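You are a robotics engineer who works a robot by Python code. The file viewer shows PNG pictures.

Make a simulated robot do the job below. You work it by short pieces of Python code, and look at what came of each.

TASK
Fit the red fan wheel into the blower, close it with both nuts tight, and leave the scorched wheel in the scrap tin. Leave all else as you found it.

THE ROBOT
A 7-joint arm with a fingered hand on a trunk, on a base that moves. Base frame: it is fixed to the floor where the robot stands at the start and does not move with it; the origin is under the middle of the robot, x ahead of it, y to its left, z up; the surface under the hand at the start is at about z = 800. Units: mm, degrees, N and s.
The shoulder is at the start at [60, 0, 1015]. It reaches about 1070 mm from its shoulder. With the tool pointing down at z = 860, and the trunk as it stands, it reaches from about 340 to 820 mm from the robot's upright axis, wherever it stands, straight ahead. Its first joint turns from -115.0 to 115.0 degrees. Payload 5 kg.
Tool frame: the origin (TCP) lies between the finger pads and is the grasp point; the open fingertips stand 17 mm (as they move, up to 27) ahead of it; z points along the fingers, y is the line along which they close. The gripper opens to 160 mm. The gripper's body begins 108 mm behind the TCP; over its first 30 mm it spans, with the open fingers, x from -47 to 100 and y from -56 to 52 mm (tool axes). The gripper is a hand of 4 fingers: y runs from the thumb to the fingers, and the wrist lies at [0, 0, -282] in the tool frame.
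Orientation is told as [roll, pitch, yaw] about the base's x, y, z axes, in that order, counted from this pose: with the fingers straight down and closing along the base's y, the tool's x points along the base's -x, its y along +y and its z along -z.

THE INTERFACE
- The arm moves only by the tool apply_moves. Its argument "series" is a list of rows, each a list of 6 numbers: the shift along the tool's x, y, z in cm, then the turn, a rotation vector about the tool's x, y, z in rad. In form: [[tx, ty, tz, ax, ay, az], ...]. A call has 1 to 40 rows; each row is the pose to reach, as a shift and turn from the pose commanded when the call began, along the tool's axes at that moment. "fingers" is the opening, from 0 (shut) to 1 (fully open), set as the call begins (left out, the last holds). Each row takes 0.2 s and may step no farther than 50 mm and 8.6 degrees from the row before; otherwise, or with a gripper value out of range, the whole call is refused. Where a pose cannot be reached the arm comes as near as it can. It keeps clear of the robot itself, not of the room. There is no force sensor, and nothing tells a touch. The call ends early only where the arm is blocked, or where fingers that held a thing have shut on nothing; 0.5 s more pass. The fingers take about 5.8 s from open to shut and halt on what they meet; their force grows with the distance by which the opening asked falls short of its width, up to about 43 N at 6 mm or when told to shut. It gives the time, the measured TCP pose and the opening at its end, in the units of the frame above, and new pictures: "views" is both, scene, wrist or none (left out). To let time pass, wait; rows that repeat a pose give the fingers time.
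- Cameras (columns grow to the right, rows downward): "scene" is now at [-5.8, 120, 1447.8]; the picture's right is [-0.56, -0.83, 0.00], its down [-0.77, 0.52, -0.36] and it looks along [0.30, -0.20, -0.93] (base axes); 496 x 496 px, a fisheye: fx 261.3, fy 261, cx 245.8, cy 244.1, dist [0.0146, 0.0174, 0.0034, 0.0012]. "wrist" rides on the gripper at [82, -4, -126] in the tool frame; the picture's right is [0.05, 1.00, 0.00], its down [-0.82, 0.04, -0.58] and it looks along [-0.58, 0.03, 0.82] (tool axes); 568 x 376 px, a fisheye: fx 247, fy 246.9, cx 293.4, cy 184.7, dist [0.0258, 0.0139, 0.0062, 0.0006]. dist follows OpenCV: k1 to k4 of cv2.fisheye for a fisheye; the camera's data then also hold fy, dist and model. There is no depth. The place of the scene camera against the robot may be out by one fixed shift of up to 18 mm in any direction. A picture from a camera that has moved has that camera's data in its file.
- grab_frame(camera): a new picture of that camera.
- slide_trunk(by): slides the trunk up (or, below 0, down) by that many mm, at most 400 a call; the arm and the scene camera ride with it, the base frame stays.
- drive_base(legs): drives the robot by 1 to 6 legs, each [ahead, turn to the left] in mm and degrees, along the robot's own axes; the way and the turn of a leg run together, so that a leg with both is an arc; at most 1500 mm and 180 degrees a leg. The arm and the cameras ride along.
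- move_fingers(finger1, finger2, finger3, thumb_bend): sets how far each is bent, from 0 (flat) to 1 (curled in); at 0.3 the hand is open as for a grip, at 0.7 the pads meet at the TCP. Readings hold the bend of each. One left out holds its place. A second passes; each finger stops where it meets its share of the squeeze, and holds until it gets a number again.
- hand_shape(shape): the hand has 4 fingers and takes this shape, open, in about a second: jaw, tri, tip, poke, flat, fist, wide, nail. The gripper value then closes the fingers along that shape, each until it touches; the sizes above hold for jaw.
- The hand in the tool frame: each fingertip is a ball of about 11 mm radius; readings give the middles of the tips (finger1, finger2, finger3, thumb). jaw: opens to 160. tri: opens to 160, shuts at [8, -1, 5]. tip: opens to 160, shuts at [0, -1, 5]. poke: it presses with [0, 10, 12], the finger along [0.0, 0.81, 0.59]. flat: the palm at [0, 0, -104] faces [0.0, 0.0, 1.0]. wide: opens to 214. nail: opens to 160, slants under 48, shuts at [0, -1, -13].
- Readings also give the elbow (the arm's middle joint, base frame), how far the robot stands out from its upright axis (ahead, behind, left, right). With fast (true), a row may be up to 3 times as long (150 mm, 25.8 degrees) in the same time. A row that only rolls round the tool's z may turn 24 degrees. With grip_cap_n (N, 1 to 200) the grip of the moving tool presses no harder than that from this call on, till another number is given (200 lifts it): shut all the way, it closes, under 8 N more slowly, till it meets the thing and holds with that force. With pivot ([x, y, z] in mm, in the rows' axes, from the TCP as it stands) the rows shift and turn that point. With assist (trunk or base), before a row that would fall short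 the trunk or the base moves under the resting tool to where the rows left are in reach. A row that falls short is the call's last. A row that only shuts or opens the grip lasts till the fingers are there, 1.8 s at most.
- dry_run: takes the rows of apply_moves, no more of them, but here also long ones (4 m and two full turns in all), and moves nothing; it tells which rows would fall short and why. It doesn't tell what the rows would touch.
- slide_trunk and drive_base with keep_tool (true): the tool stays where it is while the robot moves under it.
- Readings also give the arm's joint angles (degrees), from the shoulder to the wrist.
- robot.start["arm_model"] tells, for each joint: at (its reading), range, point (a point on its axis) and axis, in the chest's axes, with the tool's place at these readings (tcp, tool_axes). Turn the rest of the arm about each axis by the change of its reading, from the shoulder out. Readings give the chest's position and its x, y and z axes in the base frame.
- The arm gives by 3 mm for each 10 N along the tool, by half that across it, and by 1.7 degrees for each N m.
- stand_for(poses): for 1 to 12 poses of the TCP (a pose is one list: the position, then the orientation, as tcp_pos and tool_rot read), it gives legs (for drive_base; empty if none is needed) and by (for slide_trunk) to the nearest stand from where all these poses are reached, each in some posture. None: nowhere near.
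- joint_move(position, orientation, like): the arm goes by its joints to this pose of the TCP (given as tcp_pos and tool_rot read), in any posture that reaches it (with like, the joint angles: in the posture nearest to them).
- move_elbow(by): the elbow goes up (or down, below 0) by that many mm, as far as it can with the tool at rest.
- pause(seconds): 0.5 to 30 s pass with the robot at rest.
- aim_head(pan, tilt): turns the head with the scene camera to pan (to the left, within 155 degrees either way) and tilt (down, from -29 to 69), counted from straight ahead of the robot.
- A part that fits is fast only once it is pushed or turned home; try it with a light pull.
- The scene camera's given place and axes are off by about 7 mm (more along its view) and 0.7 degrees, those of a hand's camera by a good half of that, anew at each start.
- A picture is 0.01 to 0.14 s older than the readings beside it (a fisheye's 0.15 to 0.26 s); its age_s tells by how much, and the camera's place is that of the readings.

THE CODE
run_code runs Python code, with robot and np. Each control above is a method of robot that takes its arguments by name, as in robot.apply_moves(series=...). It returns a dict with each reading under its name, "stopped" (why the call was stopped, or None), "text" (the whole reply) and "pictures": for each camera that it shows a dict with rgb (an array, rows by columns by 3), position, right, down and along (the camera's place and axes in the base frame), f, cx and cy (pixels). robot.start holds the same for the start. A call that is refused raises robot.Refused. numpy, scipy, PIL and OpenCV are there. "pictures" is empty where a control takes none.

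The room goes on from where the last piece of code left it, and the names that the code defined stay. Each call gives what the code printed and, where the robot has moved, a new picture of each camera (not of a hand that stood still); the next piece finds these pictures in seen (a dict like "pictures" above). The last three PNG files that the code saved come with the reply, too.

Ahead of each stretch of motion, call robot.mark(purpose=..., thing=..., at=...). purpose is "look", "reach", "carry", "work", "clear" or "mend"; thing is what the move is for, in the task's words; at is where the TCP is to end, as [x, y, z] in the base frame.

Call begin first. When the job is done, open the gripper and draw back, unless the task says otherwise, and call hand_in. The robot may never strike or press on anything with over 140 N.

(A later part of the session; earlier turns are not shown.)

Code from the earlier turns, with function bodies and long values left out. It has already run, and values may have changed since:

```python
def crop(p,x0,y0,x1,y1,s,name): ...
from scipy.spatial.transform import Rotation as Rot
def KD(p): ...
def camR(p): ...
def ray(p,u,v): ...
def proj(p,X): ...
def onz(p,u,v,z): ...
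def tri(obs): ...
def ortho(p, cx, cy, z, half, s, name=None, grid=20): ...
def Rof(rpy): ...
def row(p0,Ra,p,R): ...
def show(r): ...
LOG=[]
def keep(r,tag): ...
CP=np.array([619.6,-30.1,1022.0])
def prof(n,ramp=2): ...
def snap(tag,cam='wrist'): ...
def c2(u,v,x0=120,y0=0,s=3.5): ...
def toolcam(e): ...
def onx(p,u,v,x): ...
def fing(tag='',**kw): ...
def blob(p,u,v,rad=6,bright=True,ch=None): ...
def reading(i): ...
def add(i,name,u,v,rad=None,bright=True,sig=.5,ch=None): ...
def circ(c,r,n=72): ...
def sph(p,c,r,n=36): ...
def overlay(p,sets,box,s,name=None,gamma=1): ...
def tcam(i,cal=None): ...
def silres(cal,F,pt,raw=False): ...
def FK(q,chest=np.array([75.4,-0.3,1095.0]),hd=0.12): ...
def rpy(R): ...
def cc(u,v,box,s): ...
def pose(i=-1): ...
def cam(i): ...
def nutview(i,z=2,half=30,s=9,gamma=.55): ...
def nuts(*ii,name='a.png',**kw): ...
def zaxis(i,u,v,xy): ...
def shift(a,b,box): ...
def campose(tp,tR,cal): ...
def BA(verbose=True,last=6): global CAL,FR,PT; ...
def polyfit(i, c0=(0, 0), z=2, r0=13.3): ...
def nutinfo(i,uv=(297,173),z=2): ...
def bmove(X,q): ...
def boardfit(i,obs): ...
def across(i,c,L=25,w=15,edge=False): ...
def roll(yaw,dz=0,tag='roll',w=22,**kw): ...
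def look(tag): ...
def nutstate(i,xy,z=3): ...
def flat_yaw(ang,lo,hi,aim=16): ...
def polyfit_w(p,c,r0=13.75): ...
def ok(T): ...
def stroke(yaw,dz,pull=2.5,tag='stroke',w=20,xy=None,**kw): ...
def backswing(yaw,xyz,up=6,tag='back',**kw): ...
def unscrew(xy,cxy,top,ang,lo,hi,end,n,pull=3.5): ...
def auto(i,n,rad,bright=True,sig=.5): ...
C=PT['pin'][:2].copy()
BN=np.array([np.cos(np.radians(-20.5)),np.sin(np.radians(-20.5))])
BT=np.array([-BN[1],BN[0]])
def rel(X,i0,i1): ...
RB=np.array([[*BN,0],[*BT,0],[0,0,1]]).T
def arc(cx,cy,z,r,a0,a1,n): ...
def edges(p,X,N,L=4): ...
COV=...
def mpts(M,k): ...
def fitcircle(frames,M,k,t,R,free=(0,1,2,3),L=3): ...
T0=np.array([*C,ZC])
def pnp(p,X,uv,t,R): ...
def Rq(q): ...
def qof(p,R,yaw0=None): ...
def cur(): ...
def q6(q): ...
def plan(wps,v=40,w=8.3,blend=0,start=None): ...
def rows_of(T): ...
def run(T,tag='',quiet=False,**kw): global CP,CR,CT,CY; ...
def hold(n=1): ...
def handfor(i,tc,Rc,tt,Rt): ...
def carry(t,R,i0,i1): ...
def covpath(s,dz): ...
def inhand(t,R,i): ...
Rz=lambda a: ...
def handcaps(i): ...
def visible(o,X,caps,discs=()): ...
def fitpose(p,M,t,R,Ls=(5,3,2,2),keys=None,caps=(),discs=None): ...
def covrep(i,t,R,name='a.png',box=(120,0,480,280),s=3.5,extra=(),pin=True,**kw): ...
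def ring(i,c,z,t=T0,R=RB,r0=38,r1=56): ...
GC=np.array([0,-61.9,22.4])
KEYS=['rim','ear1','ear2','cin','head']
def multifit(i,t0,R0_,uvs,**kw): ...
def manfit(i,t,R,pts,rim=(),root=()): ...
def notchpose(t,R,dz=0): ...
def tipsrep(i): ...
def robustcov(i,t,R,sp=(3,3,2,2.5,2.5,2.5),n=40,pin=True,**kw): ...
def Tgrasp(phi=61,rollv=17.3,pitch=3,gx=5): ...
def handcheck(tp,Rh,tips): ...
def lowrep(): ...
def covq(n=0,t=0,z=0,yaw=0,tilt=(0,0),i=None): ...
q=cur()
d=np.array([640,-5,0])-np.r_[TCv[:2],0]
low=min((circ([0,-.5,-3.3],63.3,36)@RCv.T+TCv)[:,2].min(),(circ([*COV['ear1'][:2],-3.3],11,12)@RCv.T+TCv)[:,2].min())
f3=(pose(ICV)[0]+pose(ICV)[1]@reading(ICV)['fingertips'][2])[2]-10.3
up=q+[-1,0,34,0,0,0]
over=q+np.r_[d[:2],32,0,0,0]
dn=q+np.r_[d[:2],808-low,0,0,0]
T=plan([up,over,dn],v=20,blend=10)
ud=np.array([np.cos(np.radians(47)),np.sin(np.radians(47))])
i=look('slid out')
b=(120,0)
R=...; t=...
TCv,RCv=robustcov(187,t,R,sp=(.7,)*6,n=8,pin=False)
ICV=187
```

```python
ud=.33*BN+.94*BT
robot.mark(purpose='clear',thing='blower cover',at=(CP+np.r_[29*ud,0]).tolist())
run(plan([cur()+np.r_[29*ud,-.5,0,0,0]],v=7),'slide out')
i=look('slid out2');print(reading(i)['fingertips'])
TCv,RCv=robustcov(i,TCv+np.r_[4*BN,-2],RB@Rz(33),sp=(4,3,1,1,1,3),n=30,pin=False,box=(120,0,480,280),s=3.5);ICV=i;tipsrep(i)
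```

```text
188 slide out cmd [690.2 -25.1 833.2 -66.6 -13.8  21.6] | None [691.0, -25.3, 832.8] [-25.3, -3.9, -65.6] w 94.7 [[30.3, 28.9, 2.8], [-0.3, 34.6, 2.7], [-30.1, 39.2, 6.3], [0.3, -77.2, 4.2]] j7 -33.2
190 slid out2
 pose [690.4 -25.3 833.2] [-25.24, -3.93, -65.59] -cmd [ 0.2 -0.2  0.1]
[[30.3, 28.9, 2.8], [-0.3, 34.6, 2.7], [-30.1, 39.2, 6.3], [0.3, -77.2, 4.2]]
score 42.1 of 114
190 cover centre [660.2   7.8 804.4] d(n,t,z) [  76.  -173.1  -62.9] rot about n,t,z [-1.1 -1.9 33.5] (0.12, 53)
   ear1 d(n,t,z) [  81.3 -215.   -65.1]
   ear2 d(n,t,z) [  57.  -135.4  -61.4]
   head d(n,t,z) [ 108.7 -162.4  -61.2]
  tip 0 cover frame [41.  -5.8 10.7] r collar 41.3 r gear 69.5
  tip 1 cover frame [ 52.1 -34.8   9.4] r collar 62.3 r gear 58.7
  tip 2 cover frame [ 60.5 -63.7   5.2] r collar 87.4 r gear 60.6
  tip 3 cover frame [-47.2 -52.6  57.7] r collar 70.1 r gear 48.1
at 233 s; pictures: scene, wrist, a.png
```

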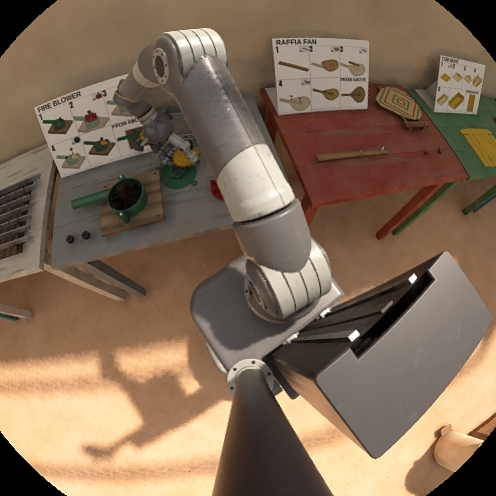

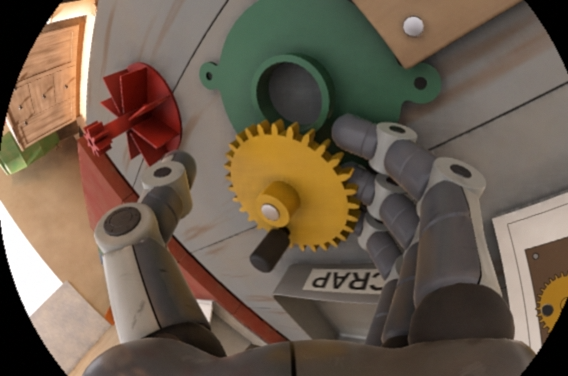

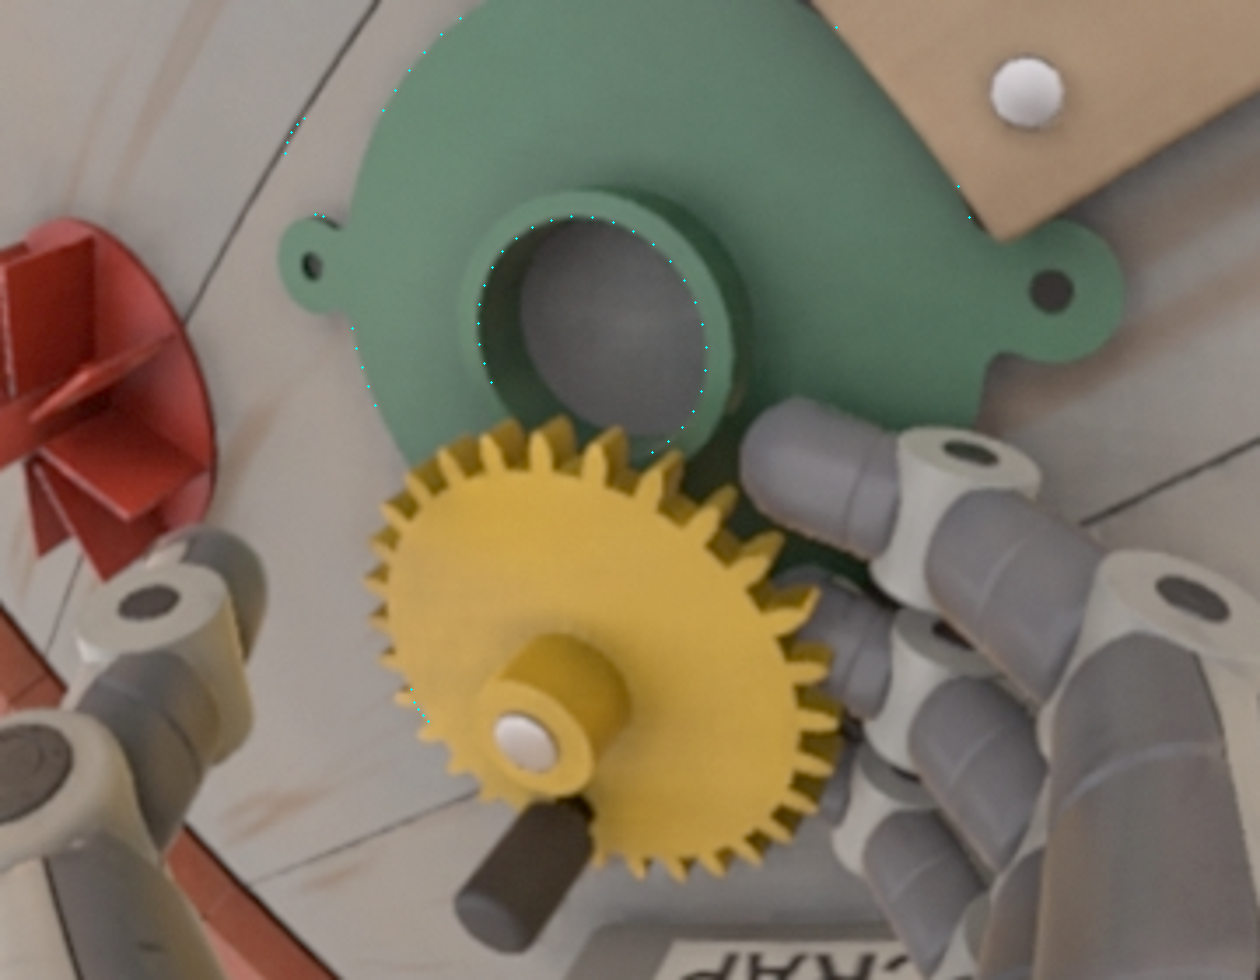

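```python
t,R=manfit(190,TCv,RB@Rz(50),{'ear1':cc(312,266,b,3.5),'ear2':cc(1052,291,b,3.5),'cin':cc(592,333,b,3.5),'head':cc(526,743,b,3.5)},rim=[cc(*q,b,3.5) for q in [(382,112),(460,18),(375,405)]])
CB=dict(keys=KEYS,box=(120,0,480,280),s=3.5)
TCv,RCv=robustcov(190,t,R,sp=(.7,)*6,n=8,pin=False);ICV=190;tipsrep(190)
print('gear centre',TCv+RCv@GC,[ (pose(190)[0]+pose(190)[1]@f).round(1) for f in reading(190)['fingertips']])
```

```text
[-0.2 -1.1  0.4 -0.8 -0.5  1.6  0.1 -0.4  0.5  0.5 -0.4]
score 83.2 of 117
190 cover centre [660.2   7.9 804.9] d(n,t,z) [  75.9 -173.   -62.4] rot about n,t,z [-1.5 -2.  51.1] (0.11, 100)
   ear1 d(n,t,z) [  93.5 -233.8  -64.3]
   ear2 d(n,t,z) [  39.3 -121.6  -61.5]
   head d(n,t,z) [ 122.6 -149.6  -60.1]
  tip 0 cover frame [ 37.3 -18.   10.1] r collar 41.1 r gear 57.6
  tip 1 cover frame [ 39.1 -49.1   8.6] r collar 62.2 r gear 41.2
  tip 2 cover frame [ 38.4 -79.1   4.4] r collar 87.3 r gear 42.1
  tip 3 cover frame [-60.7 -36.1  57.3] r collar 70.3 r gear 66.0
gear centre [690.9 -44.8 829.6] [array([701.1,  11.6, 816.3]), array([718.5, -14.2, 816.1]), array([733.3, -40.5, 812.9]), array([624.2, -52.8, 862.3])]
at 233 s; pictures: a.png
```

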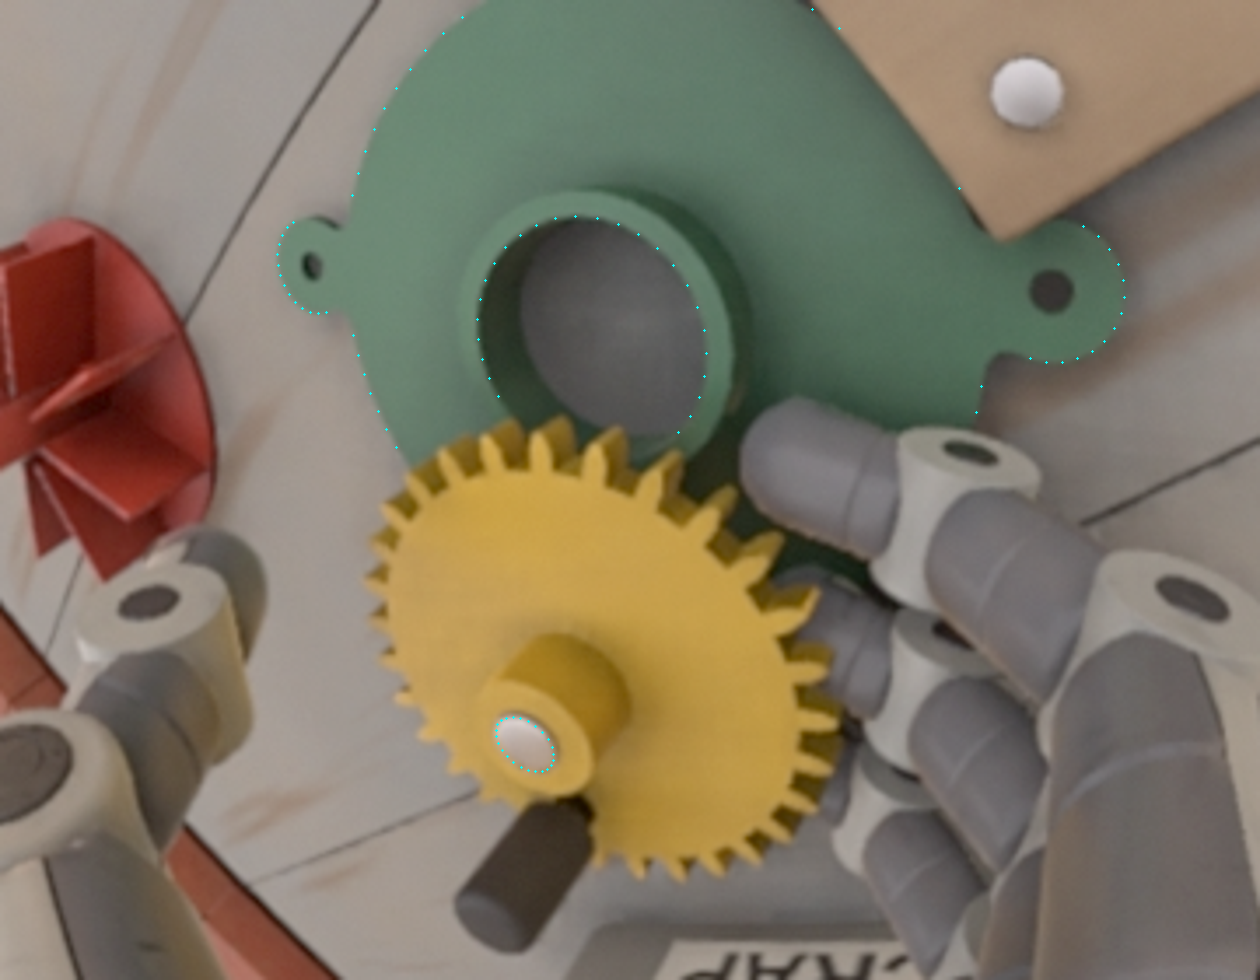

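```python
def about(q,piv,rv,d=(0,0,0)):
    D=Rot.from_rotvec(rv,degrees=True).as_matrix();return qof(piv+D@(q[:3]-piv)+d,D@Rq(q),q[3])
f3=np.array([733.3,-40.5,812.9]);q=cur()
a=[about(q,f3,[0,0,-y],[0,0,-2*min(1,y/7)]) for y in (7,14,20)]
ud=np.array([np.cos(np.radians(18)),np.sin(np.radians(18)),0])
b1=about(a[-1],f3,[0,-4,0],25*ud+[0,0,.5])
b2=about(b1,f3+25*ud,[0,-6,0],[0,0,20])
T=plan(a+[b1,b2],v=9,w=6,blend=3)
robot.mark(purpose='clear',thing='blower cover',at=b2[:3].tolist())
run(ok(T),'out')
i=look('out');print(reading(i)['fingertips'])
TCv,RCv=robustcov(i,TCv+[0,0,-1],RB@Rz(51),sp=(4,4,1,1,1,4),n=30,pin=False);ICV=i;tipsrep(i)
```

```text
191 out cmd [719.2  -3.6 845.3 -87.1  -5.5  15. ] | None [717.8, -0.6, 843.9] [-15.4, -4.5, -86.5] w 96.3 [[30.1, 30.7, 4.1], [-0.3, 34.6, 2.7], [-30.3, 37.9, 7.1], [0.3, -77.2, 4.2]] j7 -14.0
193 out
 pose [718.7  -1.2 844.8] [-15.45, -4.49, -86.5] -cmd [-0.5  2.3 -0.5]
[[30.1, 30.7, 4.1], [-0.3, 34.6, 2.7], [-30.5, 37.9, 4.6], [0.3, -77.2, 4.2]]
score 90.4 of 127
193 cover centre [662.4   6.1 802.9] d(n,t,z) [  78.6 -173.9  -64.4] rot about n,t,z [-0.5 -0.2 51.8] (0.13, 114)
   ear1 d(n,t,z) [  96.6 -235.3  -64.5]
   ear2 d(n,t,z) [  41.2 -122.1  -64.6]
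   head d(n,t,z) [ 127.2 -150.   -63.8]
  tip 0 cover frame [ 83.1 -23.4  27.3] r collar 86.1 r gear 91.6
  tip 1 cover frame [ 72.6 -52.1  29.7] r collar 89.0 r gear 73.3
  tip 2 cover frame [ 60.9 -80.2  29.1] r collar 100.1 r gear 63.6
  tip 3 cover frame [-21.8   0.5  58.4] r collar 21.8 r gear 66.1
at 236 s; pictures: scene, wrist, a.png
```

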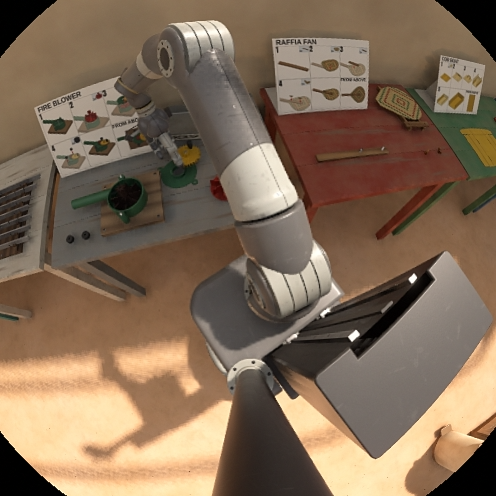

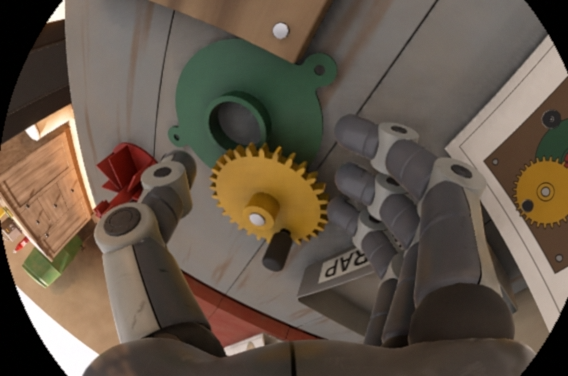

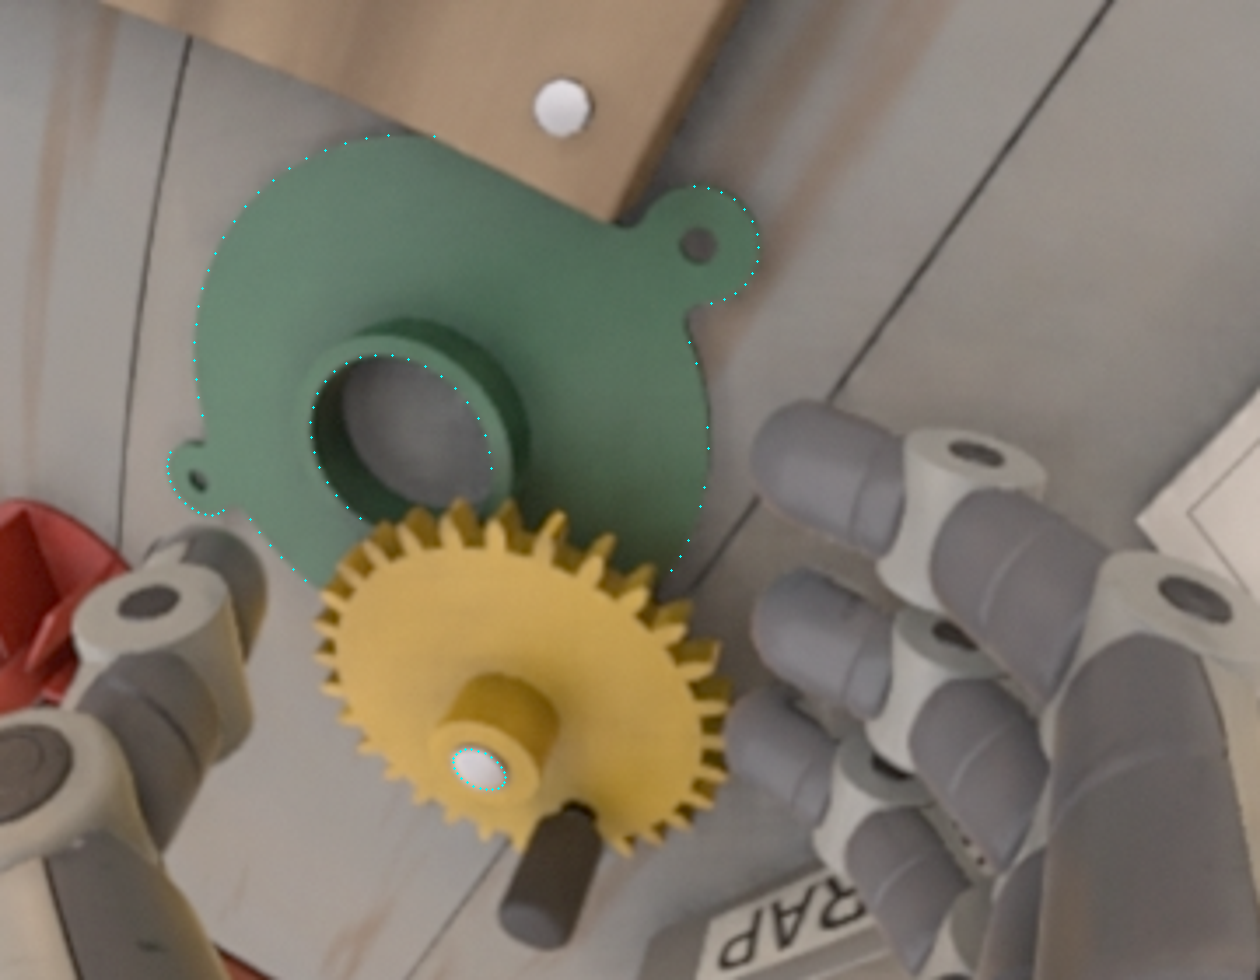

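```python
import inspect
print(cur())
i=look('state'); print(i, pose(i)); print({k:v for k,v in reading(i).items() if k not in('pictures','text')})
from PIL import Image
s=robot.grab_frame(camera='scene')
Image.fromarray(s['pictures']['scene']['rgb']).resize((992,992),Image.LANCZOS).save('/tmp/sc.png')
Image.fromarray(cam(i)['rgb']).resize((1136,752),Image.LANCZOS).save('/tmp/wr.png')
```

```text
[719.2  -3.6 845.3 -87.1  -5.5  15. ]
195 state
 pose [718.7  -1.2 844.8] [-15.45, -4.49, -86.5] -cmd [-0.5  2.3 -0.5]
195 (array([718.7,  -1.2, 844.8]), array([[-0.1,  1. , -0.3],
       [ 1. ,  0. , -0.1],
       [-0.1, -0.3, -1. ]]))
{'stopped': None, 'time': 236.5, 'tcp_pos': [718.1, -0.6, 844.1], 'tool_rot': [-15.4, -4.5, -86.5], 'grip_width': 100.4, 'shape': 'fingers', 'bend': [0.61, 0.59, 0.56, 0.39], 'fingertips': [[30.1, 30.7, 4.1], [-0.3, 34.6, 2.7], [-30.1, 39.2, 6.2], [-0.4, -80.9, 4.2]], 'joint angles': [8.7, 50.4, 17.1, 77.4, -42.4, 83.7, -14.0], 'elbow': [456.6, -34.5, 1311.5], 'trunk travel left (down, up)': [-704.0, 286.0], 'robot x, y, heading': [76.6, 1.8, -0.1], 'stands out': [775.0, 302.0, 345.0, 345.0], 'chest position': [74.7, -0.1, 1094.2], 'chest axes': [[1.0, 0.0022, -0.0001], [-0.0022, 1.0, -0.0001], [0.0001, 0.0001, 1.0]], 'head pan, tilt': [-34.1, 68.8]}
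at 236 s; pictures: scene, wrist, sc.png, wr.png
```

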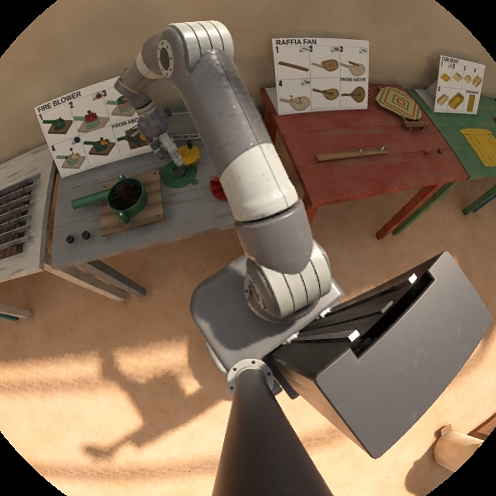

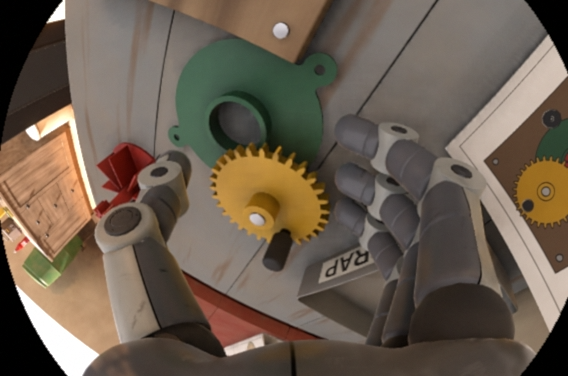

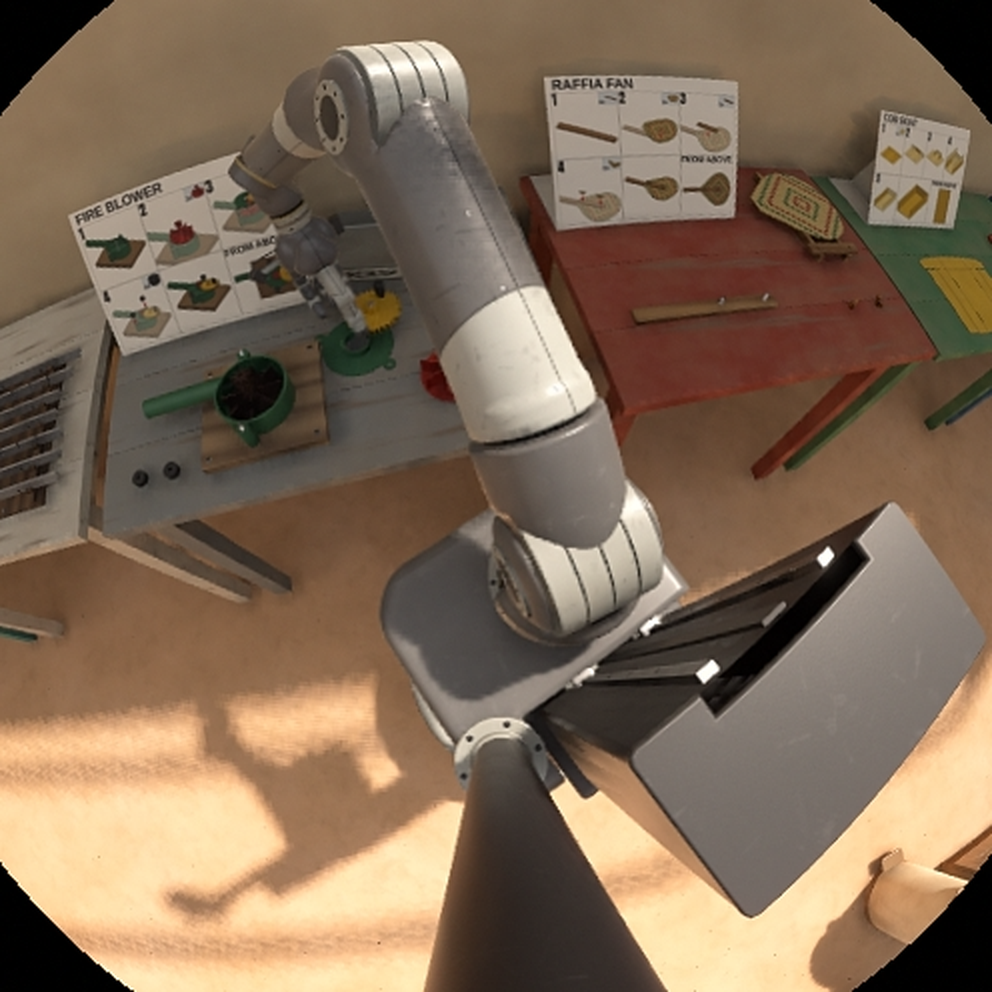

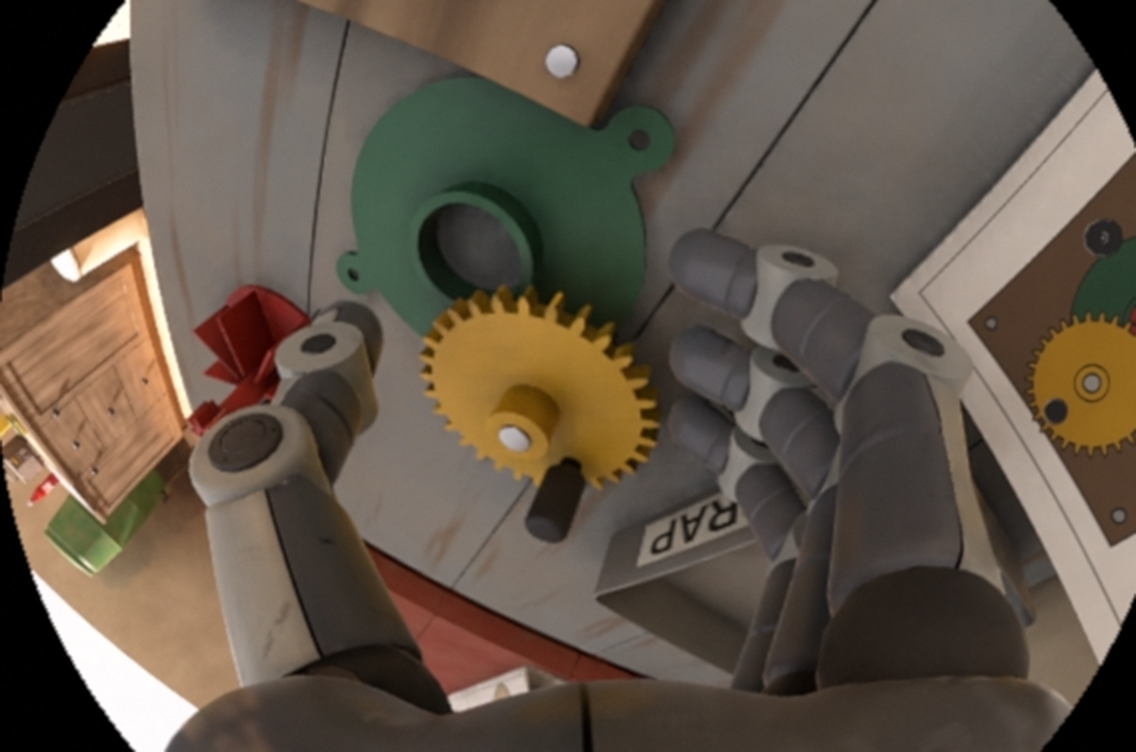

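```python
for j in range(160,len(LOG)):
    try: print(j,LOG[j][0] if isinstance(LOG[j],(list,tuple)) else LOG[j].get('tag'),pose(j)[0],round(rpy(pose(j)[1])[2],1), list(reading(j).get('pictures',{}).keys()))
    except Exception as e: print(j,e)
```

```text
160 settle [648.5 187.3 896.4] -90.2 []
161 lift4 [648.5 187.3 896.4] -90.2 []
162 release [654.6 151.4 951.7] -69.8 []
163 tri [654.7 151.3 951.6] -69.9 []
164 settle [654.7 151.3 951.6] -69.9 []
165 released3 [654.7 151.3 951.6] -69.9 []
166 above T [657.9 131.9 930.8] -66.0 []
167 settle [658.  131.1 930.8] -66.1 []
168 above T [658.  131.1 930.8] -66.1 []
169 at T [658.8 130.5 900.9] -66.1 []
170 grip T [657.9 130.8 897. ] -66.0 []
171 settle [658.2 130.8 897.4] -66.1 []
172 T gripped [658.2 130.8 897.4] -66.1 []
173 tuck3 [656.5 130.  897.1] -65.9 []
174 lift T [663.3 133.6 914.6] -65.5 []
175 settle [663.5 133.3 914.7] -65.5 []
176 lift5 [663.5 133.3 914.7] -65.5 []
177 tuck3 [663.5 133.3 914.6] -65.5 []
178 settle [663.5 133.3 914.6] -65.5 []
179 tucked [663.5 133.3 914.6] -65.5 []
180 carry cover [652.5 -65.6 850.3] -65.5 []
181 settle [652.3 -66.  849.8] -65.5 []
182 cover over bench [652.3 -66.  849.8] -65.5 []
183 cover down [653.  -67.4 835.9] -65.4 []
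184 thumb off [652.2 -66.  834.4] -65.5 []
185 slide out [670.3 -46.8 833.9] -65.5 []
186 settle [670.8 -46.3 834.2] -65.4 []
187 slid out [670.8 -46.3 834.2] -65.4 []
188 slide out [690.1 -25.2 833.3] -65.6 []
189 settle [690.4 -25.3 833.2] -65.6 []
190 slid out2 [690.4 -25.3 833.2] -65.6 []
191 out [719.   -1.4 845. ] -86.4 []
192 settle [718.7  -1.2 844.8] -86.5 []
193 out [718.7  -1.2 844.8] -86.5 []
194 settle [718.7  -1.2 844.8] -86.5 []
195 state [718.7  -1.2 844.8] -86.5 []
at 236 s; pictures: none, as the robot has not moved
```

```python
robot.mark(purpose='clear',thing='blower cover',at=[715,8,915])
run(ok(plan([[719.2,-3.6,880,-87.1,-4,11],[714,12,920,-87.1,-1.5,5]],v=25,blend=15)),'rise')
robot.mark(purpose='reach',thing='scorched wheel',at=[650.5,195.5,935])
run(ok(plan([[690,90,945,-87],[650.7,195.3,935,-87]],v=22,blend=40)),'over wheel',fingers=0.32,grip_cap_n=15)
i=look('over old wheel');print(reading(i)['fingertips'])
overlay(cam(i),[circ([*C,899.3],15,40),circ([*C,895.4],3,12)],(200,100,400,260),5,'a.png',gamma=.5)
im=ortho(cam(i),C[0],C[1],899.3,25,16,None,grid=10)
Image.fromarray((255*(im/255.)**.5).astype(np.uint8)).save('b.png')
```

```text
196 rise cmd [714.   12.  920.  -87.1  -1.5   5. ] | None [714.5, 13.2, 921.2] [-5.3, -1.3, -86.8] w 101.5 [[30.1, 30.7, 4.1], [-0.3, 34.6, 2.7], [-30.1, 39.2, 6.2], [-0.1, -81.6, 4.4]] j7 -10.6
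197 over wheel cmd [650.7 195.3 935.  -87.    0.    0. ] | None [651.3, 195.8, 934.2] [0.0, -0.2, -87.0] w 50.1 [[29.8, 36.7, 7.1], [1.1, 35.3, 6.2], [-30.7, 123.9, -15.1], [-0.8, -37.8, 4.4]] j7 13.2
199 over old wheel
 pose [651.2 195.2 934.7] [0.06, -0.13, -86.9] -cmd [ 0.5 -0.1 -0.3]
[[29.8, 36.7, 7.1], [1.1, 35.3, 6.2], [-30.7, 123.9, -15.1], [-0.8, -37.8, 4.4]]
at 241 s; pictures: scene, wrist, a.png, b.png
```

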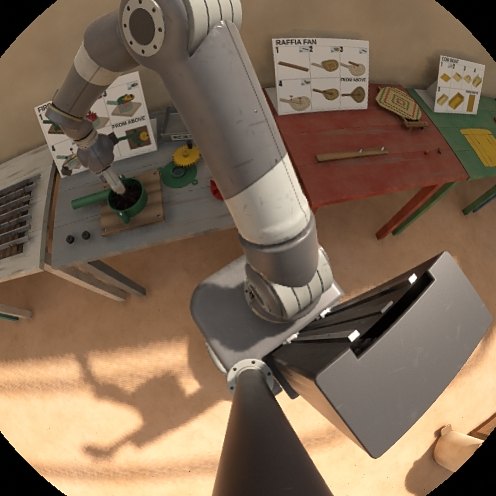

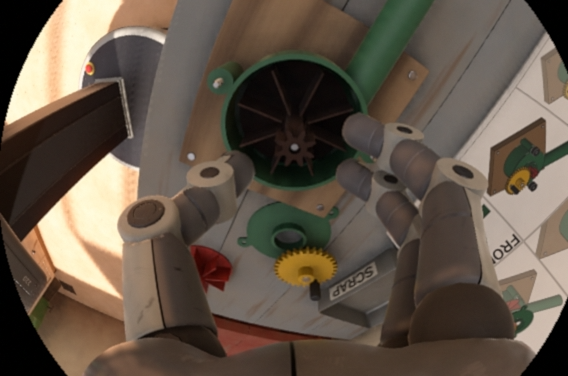

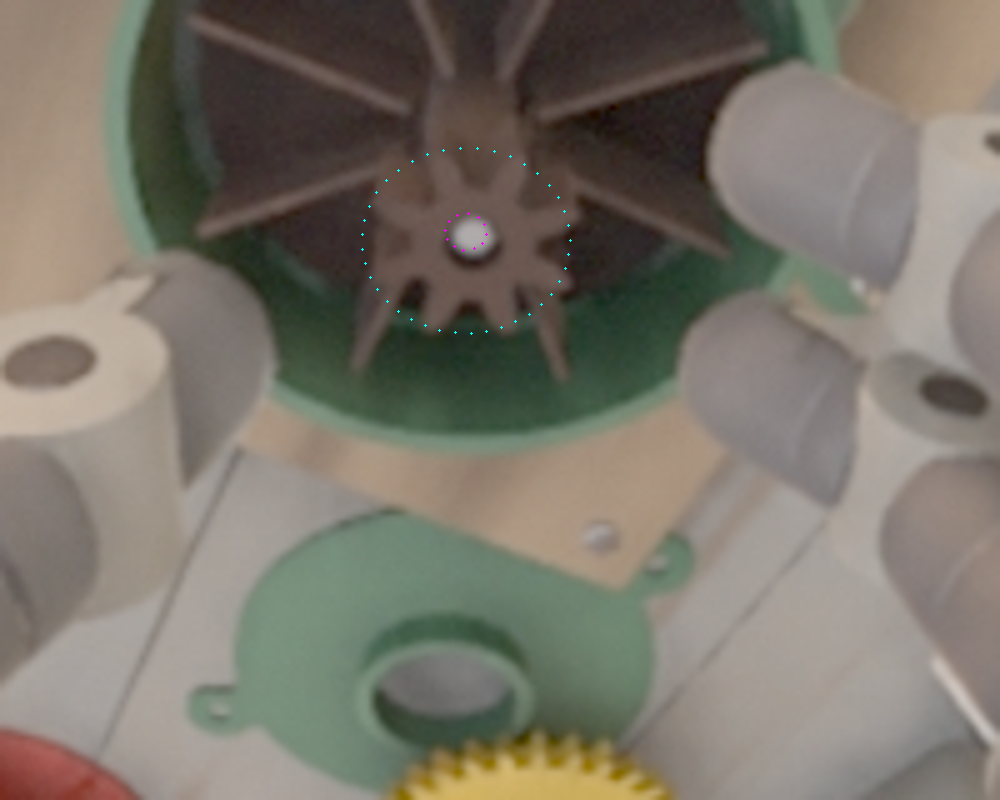

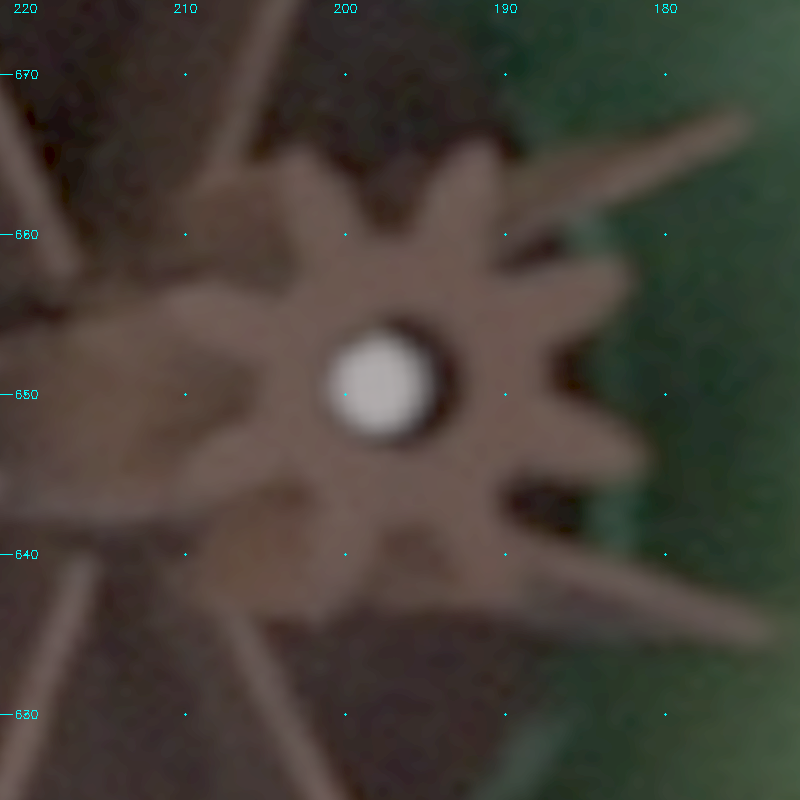

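```python
robot.mark(purpose='reach',thing='scorched wheel',at=[650.6,196.4,897.5])
run(ok(plan([[650.5,195.6,896.8,-87,0,-2]],v=10)),'at pinion',fingers=0.25)
run(hold(5),'pinch wheel',fingers=0.1,grip_cap_n=15)
i=look('old wheel pinched');print(reading(i)['fingertips'],reading(i)['grip_width'])
overlay(cam(i),[circ([*C,899.3],15,40),circ([*C,895.4],3,12)],(200,100,400,260),5,'a.png',gamma=.5)
```

```text
200 at pinion cmd [650.5 195.6 896.8 -87.    0.   -2. ] | None [650.4, 197.6, 896.3] [1.9, 0.0, -86.8] w 39.7 [[30.2, 30.1, 6.3], [0.2, 29.4, 6.1], [-30.0, 125.5, -15.1], [0.3, -32.4, 3.6]] j7 18.1
201 pinch wheel cmd [650.5 195.6 896.8 -87.    0.   -2. ] | None [647.2, 195.9, 896.4] [1.9, 0.0, -86.8] w 20.0 [[29.5, 8.0, 2.8], [0.3, 22.5, 6.2], [-29.7, 95.8, 3.7], [-1.0, -22.0, 3.4]] j7 18.2
203 old wheel pinched
 pose [648.6 196.4 896.3] [1.87, 0.02, -86.88] -cmd [-1.9  0.8 -0.5]
[[29.5, 8.0, 2.8], [0.3, 22.5, 6.2], [-29.8, 95.0, 4.0], [-1.0, -22.0, 3.4]] 20.0
at 246 s; pictures: scene, wrist, a.png
```

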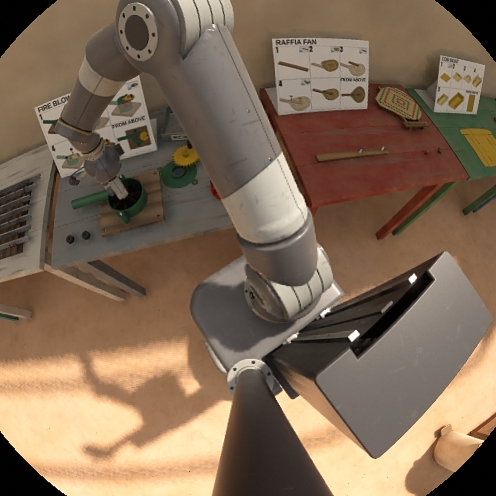

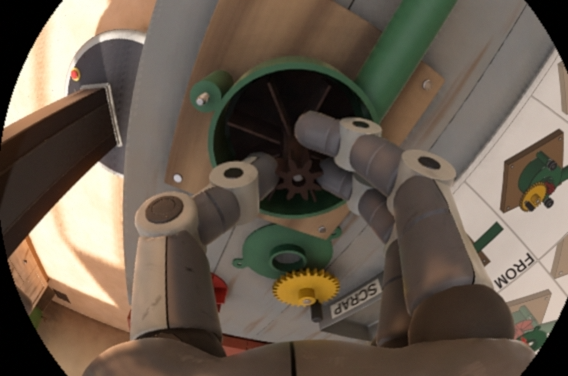

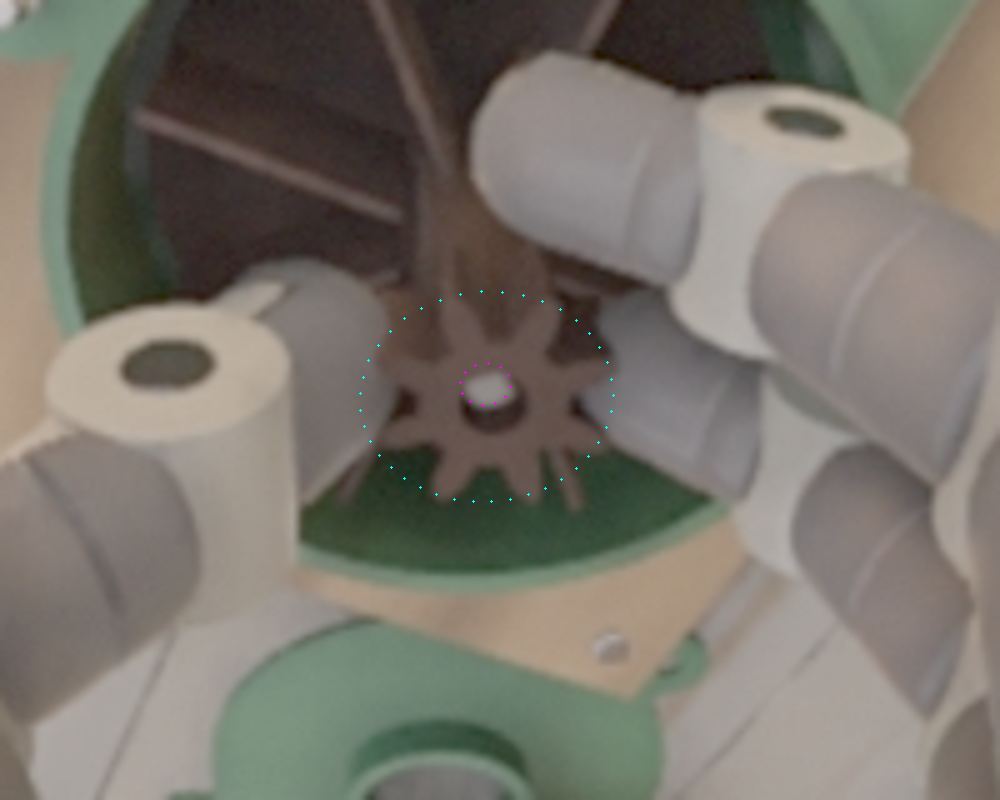

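```python
robot.mark(purpose='carry',thing='scorched wheel',at=[649.5,196.4,985])
run(ok(plan([[649.3,195.7,904,-87,0,-2],[649.3,195.7,985,-87,0,-2]],v=9)),'lift wheel')
i=look('old wheel lifted');print(reading(i)['fingertips'],reading(i)['grip_width'])
p,R=pose(i);top=np.array([p[0]+1.5,p[1]-.3,p[2]+3])
overlay(cam(i),[circ(top,15,40),circ(top-[0,0,71],53,72),circ([*C,895.4],3,12)],(200,60,400,230),5,'a.png',gamma=.5)
```

```text
204 lift wheel cmd [649.3 195.7 985.  -87.    0.   -2. ] | None [647.6, 197.9, 986.2] [1.9, 0.0, -86.8] w 17.5 [[29.6, 10.8, 4.1], [0.3, 23.0, 7.2], [-29.8, 95.0, 4.0], [0.3, -22.0, 4.2]] j7 10.3
206 old wheel lifted
 pose [648.7 197.5 985.8] [1.93, 0.05, -86.83] -cmd [-0.6  1.8  0.8]
[[30.4, 8.4, 3.8], [0.6, 24.0, 6.9], [-29.8, 95.0, 4.0], [0.6, -21.0, 4.7]] 16.4
at 249 s; pictures: scene, wrist, a.png
```

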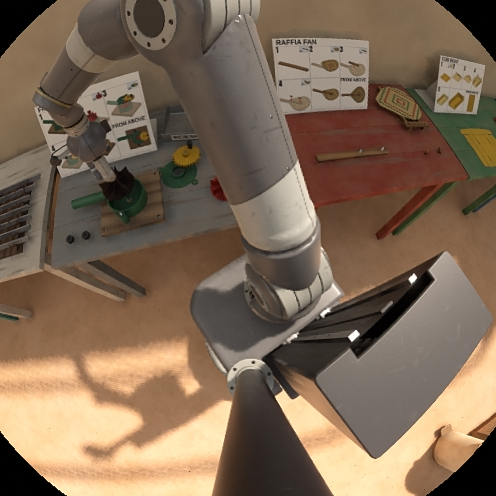

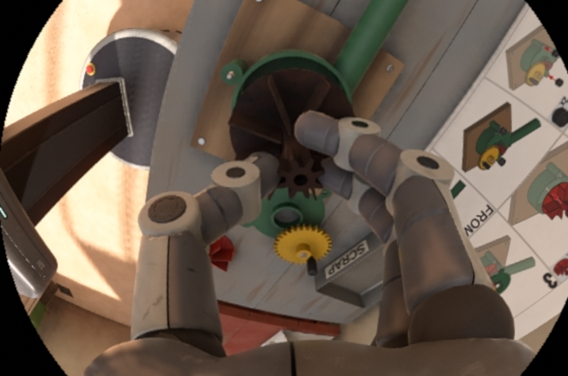

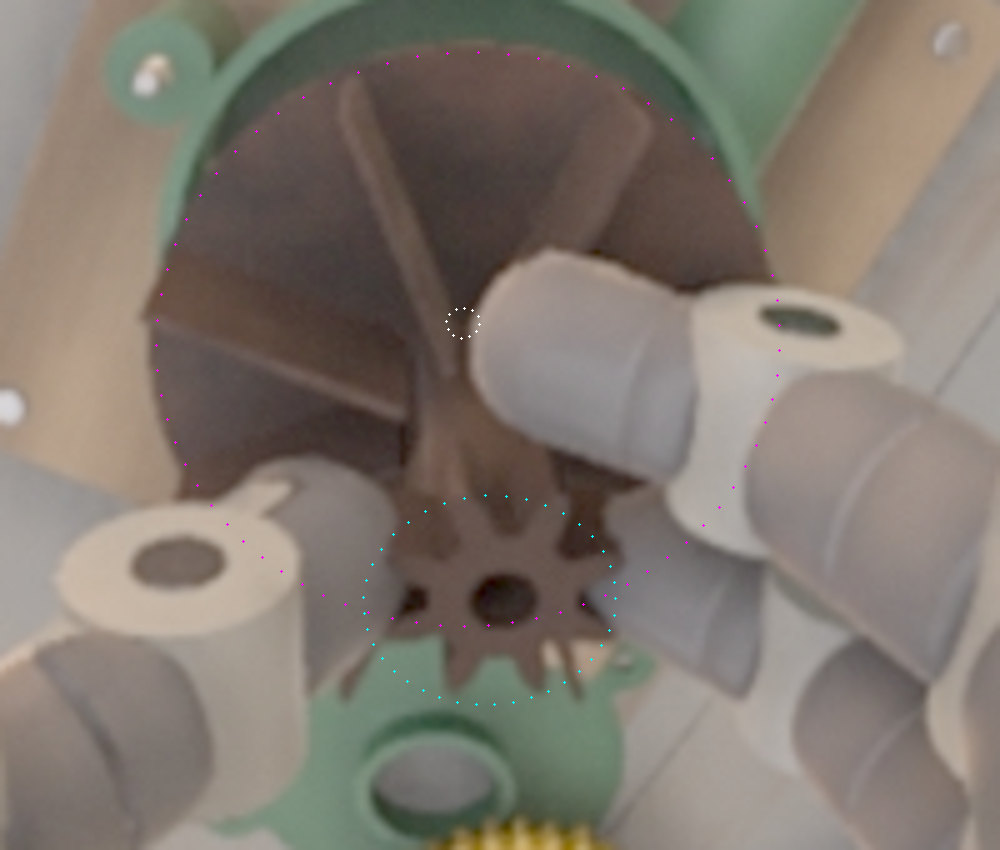

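```python
ortho(cam(i),850,-120,842,220,2.2,'a.png',grid=40)
ortho(seen['scene'],850,-120,800,260,1.8,'b.png',grid=40)
T=plan([[690,130,988,-87,0,-2],[850,-132,945,-87,0,-2],[850,-132,885,-87,0,-2]],v=30,blend=40);print(len(T));print(robot.dry_run(series=rows_of(T))['text'])
```

```text
17
every row is in reach
fingertips at the last pose, as now bent (base frame): [[857.0, -100.0, 882.0], [874.0, -129.0, 879.0], [946.0, -155.0, 885.0], [829.0, -132.0, 881.0]]
at 249 s; pictures: scene, wrist, a.png, b.png
```

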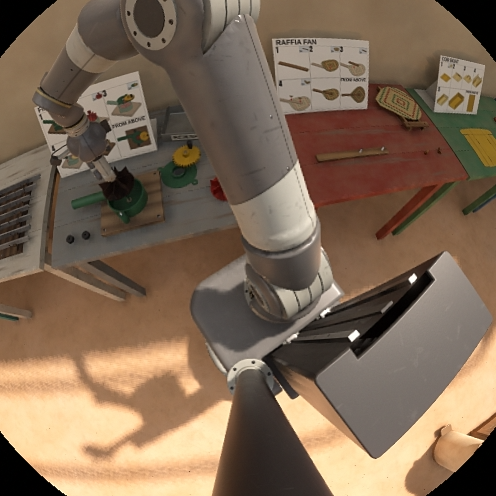

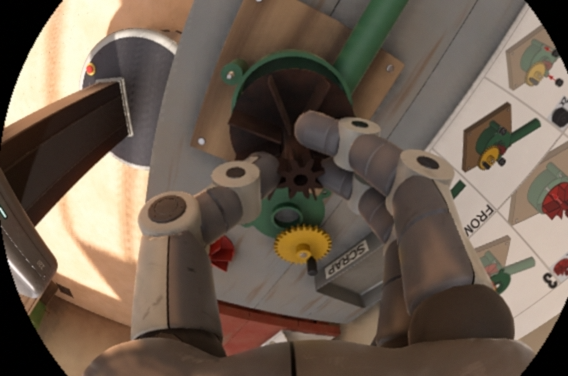

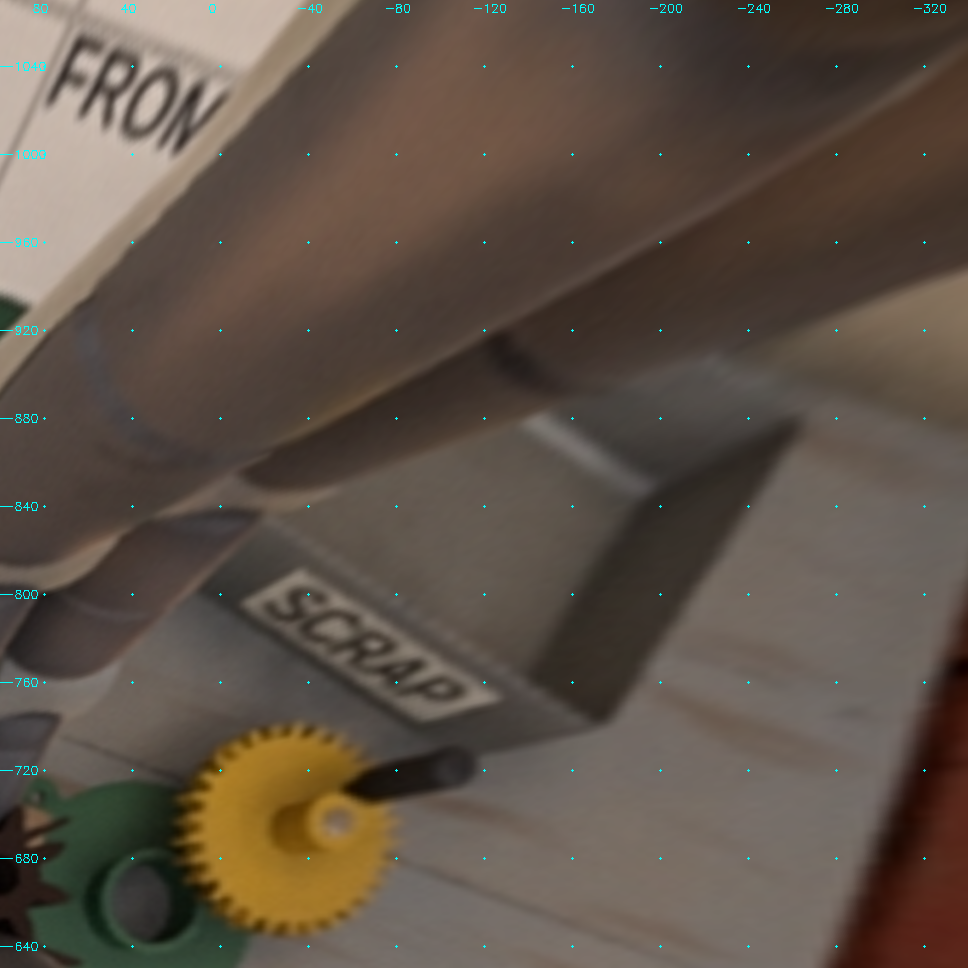

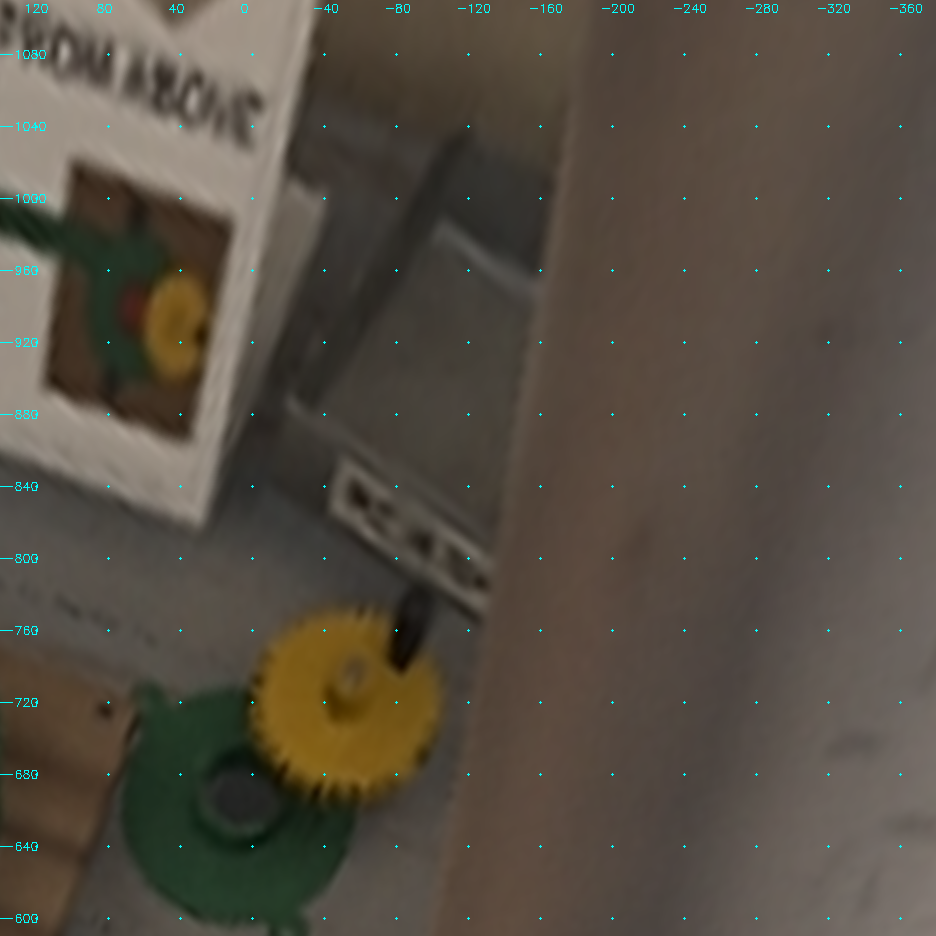

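```python
robot.mark(purpose='carry',thing='scorched wheel',at=[850,-141,874])
T=plan([[665,90,988,-87,0,-2],[735,-115,972,-87,0,-2],[850,-142,945,-87,0,-2],[850,-142,886,-87,0,-2]],v=28,blend=45)
# clearance of the wheel's disc from the tin's front wall while under rim height
for q in T:
    if q[2]-72<848: print(q[:3].round(1),round((q[0]-742)*.834-(q[1]+175)*.552-53,1))
assert all((q[0]-742)*.834-(q[1]+175)*.552-53>8 for q in T if q[2]-72<846)
run(ok(T),'to tin')
i=look('in tin');print(reading(i)['fingertips'])
p,R=pose(i);top=np.array([p[0]+3,p[1],p[2]+2.5])
overlay(cam(i),[circ(top,15,40),circ(top-[3,0,71],53,72)],(150,0,450,280),3.5,'a.png',gamma=.6)
```

```text
[ 850. -142.  913.] 18.9
[ 850. -142.  895.] 18.9
[ 850. -142.  886.] 18.9
207 to tin cmd [ 850. -142.  886.  -87.    0.   -2.] | None [848.4, -140.6, 886.6] [2.1, -0.1, -86.9] w 17.5 [[30.1, 9.5, 3.7], [0.0, 22.9, 7.6], [-29.4, 94.8, 5.0], [1.1, -21.8, 3.8]] j7 -28.8
209 in tin
 pose [ 849.5 -141.5  885.8] [2.21, -0.11, -86.83] -cmd [-0.5  0.5 -0.2]
[[30.1, 9.5, 3.7], [0.0, 22.9, 7.6], [-29.4, 94.8, 5.0], [1.1, -21.8, 3.8]]
at 254 s; pictures: scene, wrist, a.png
```

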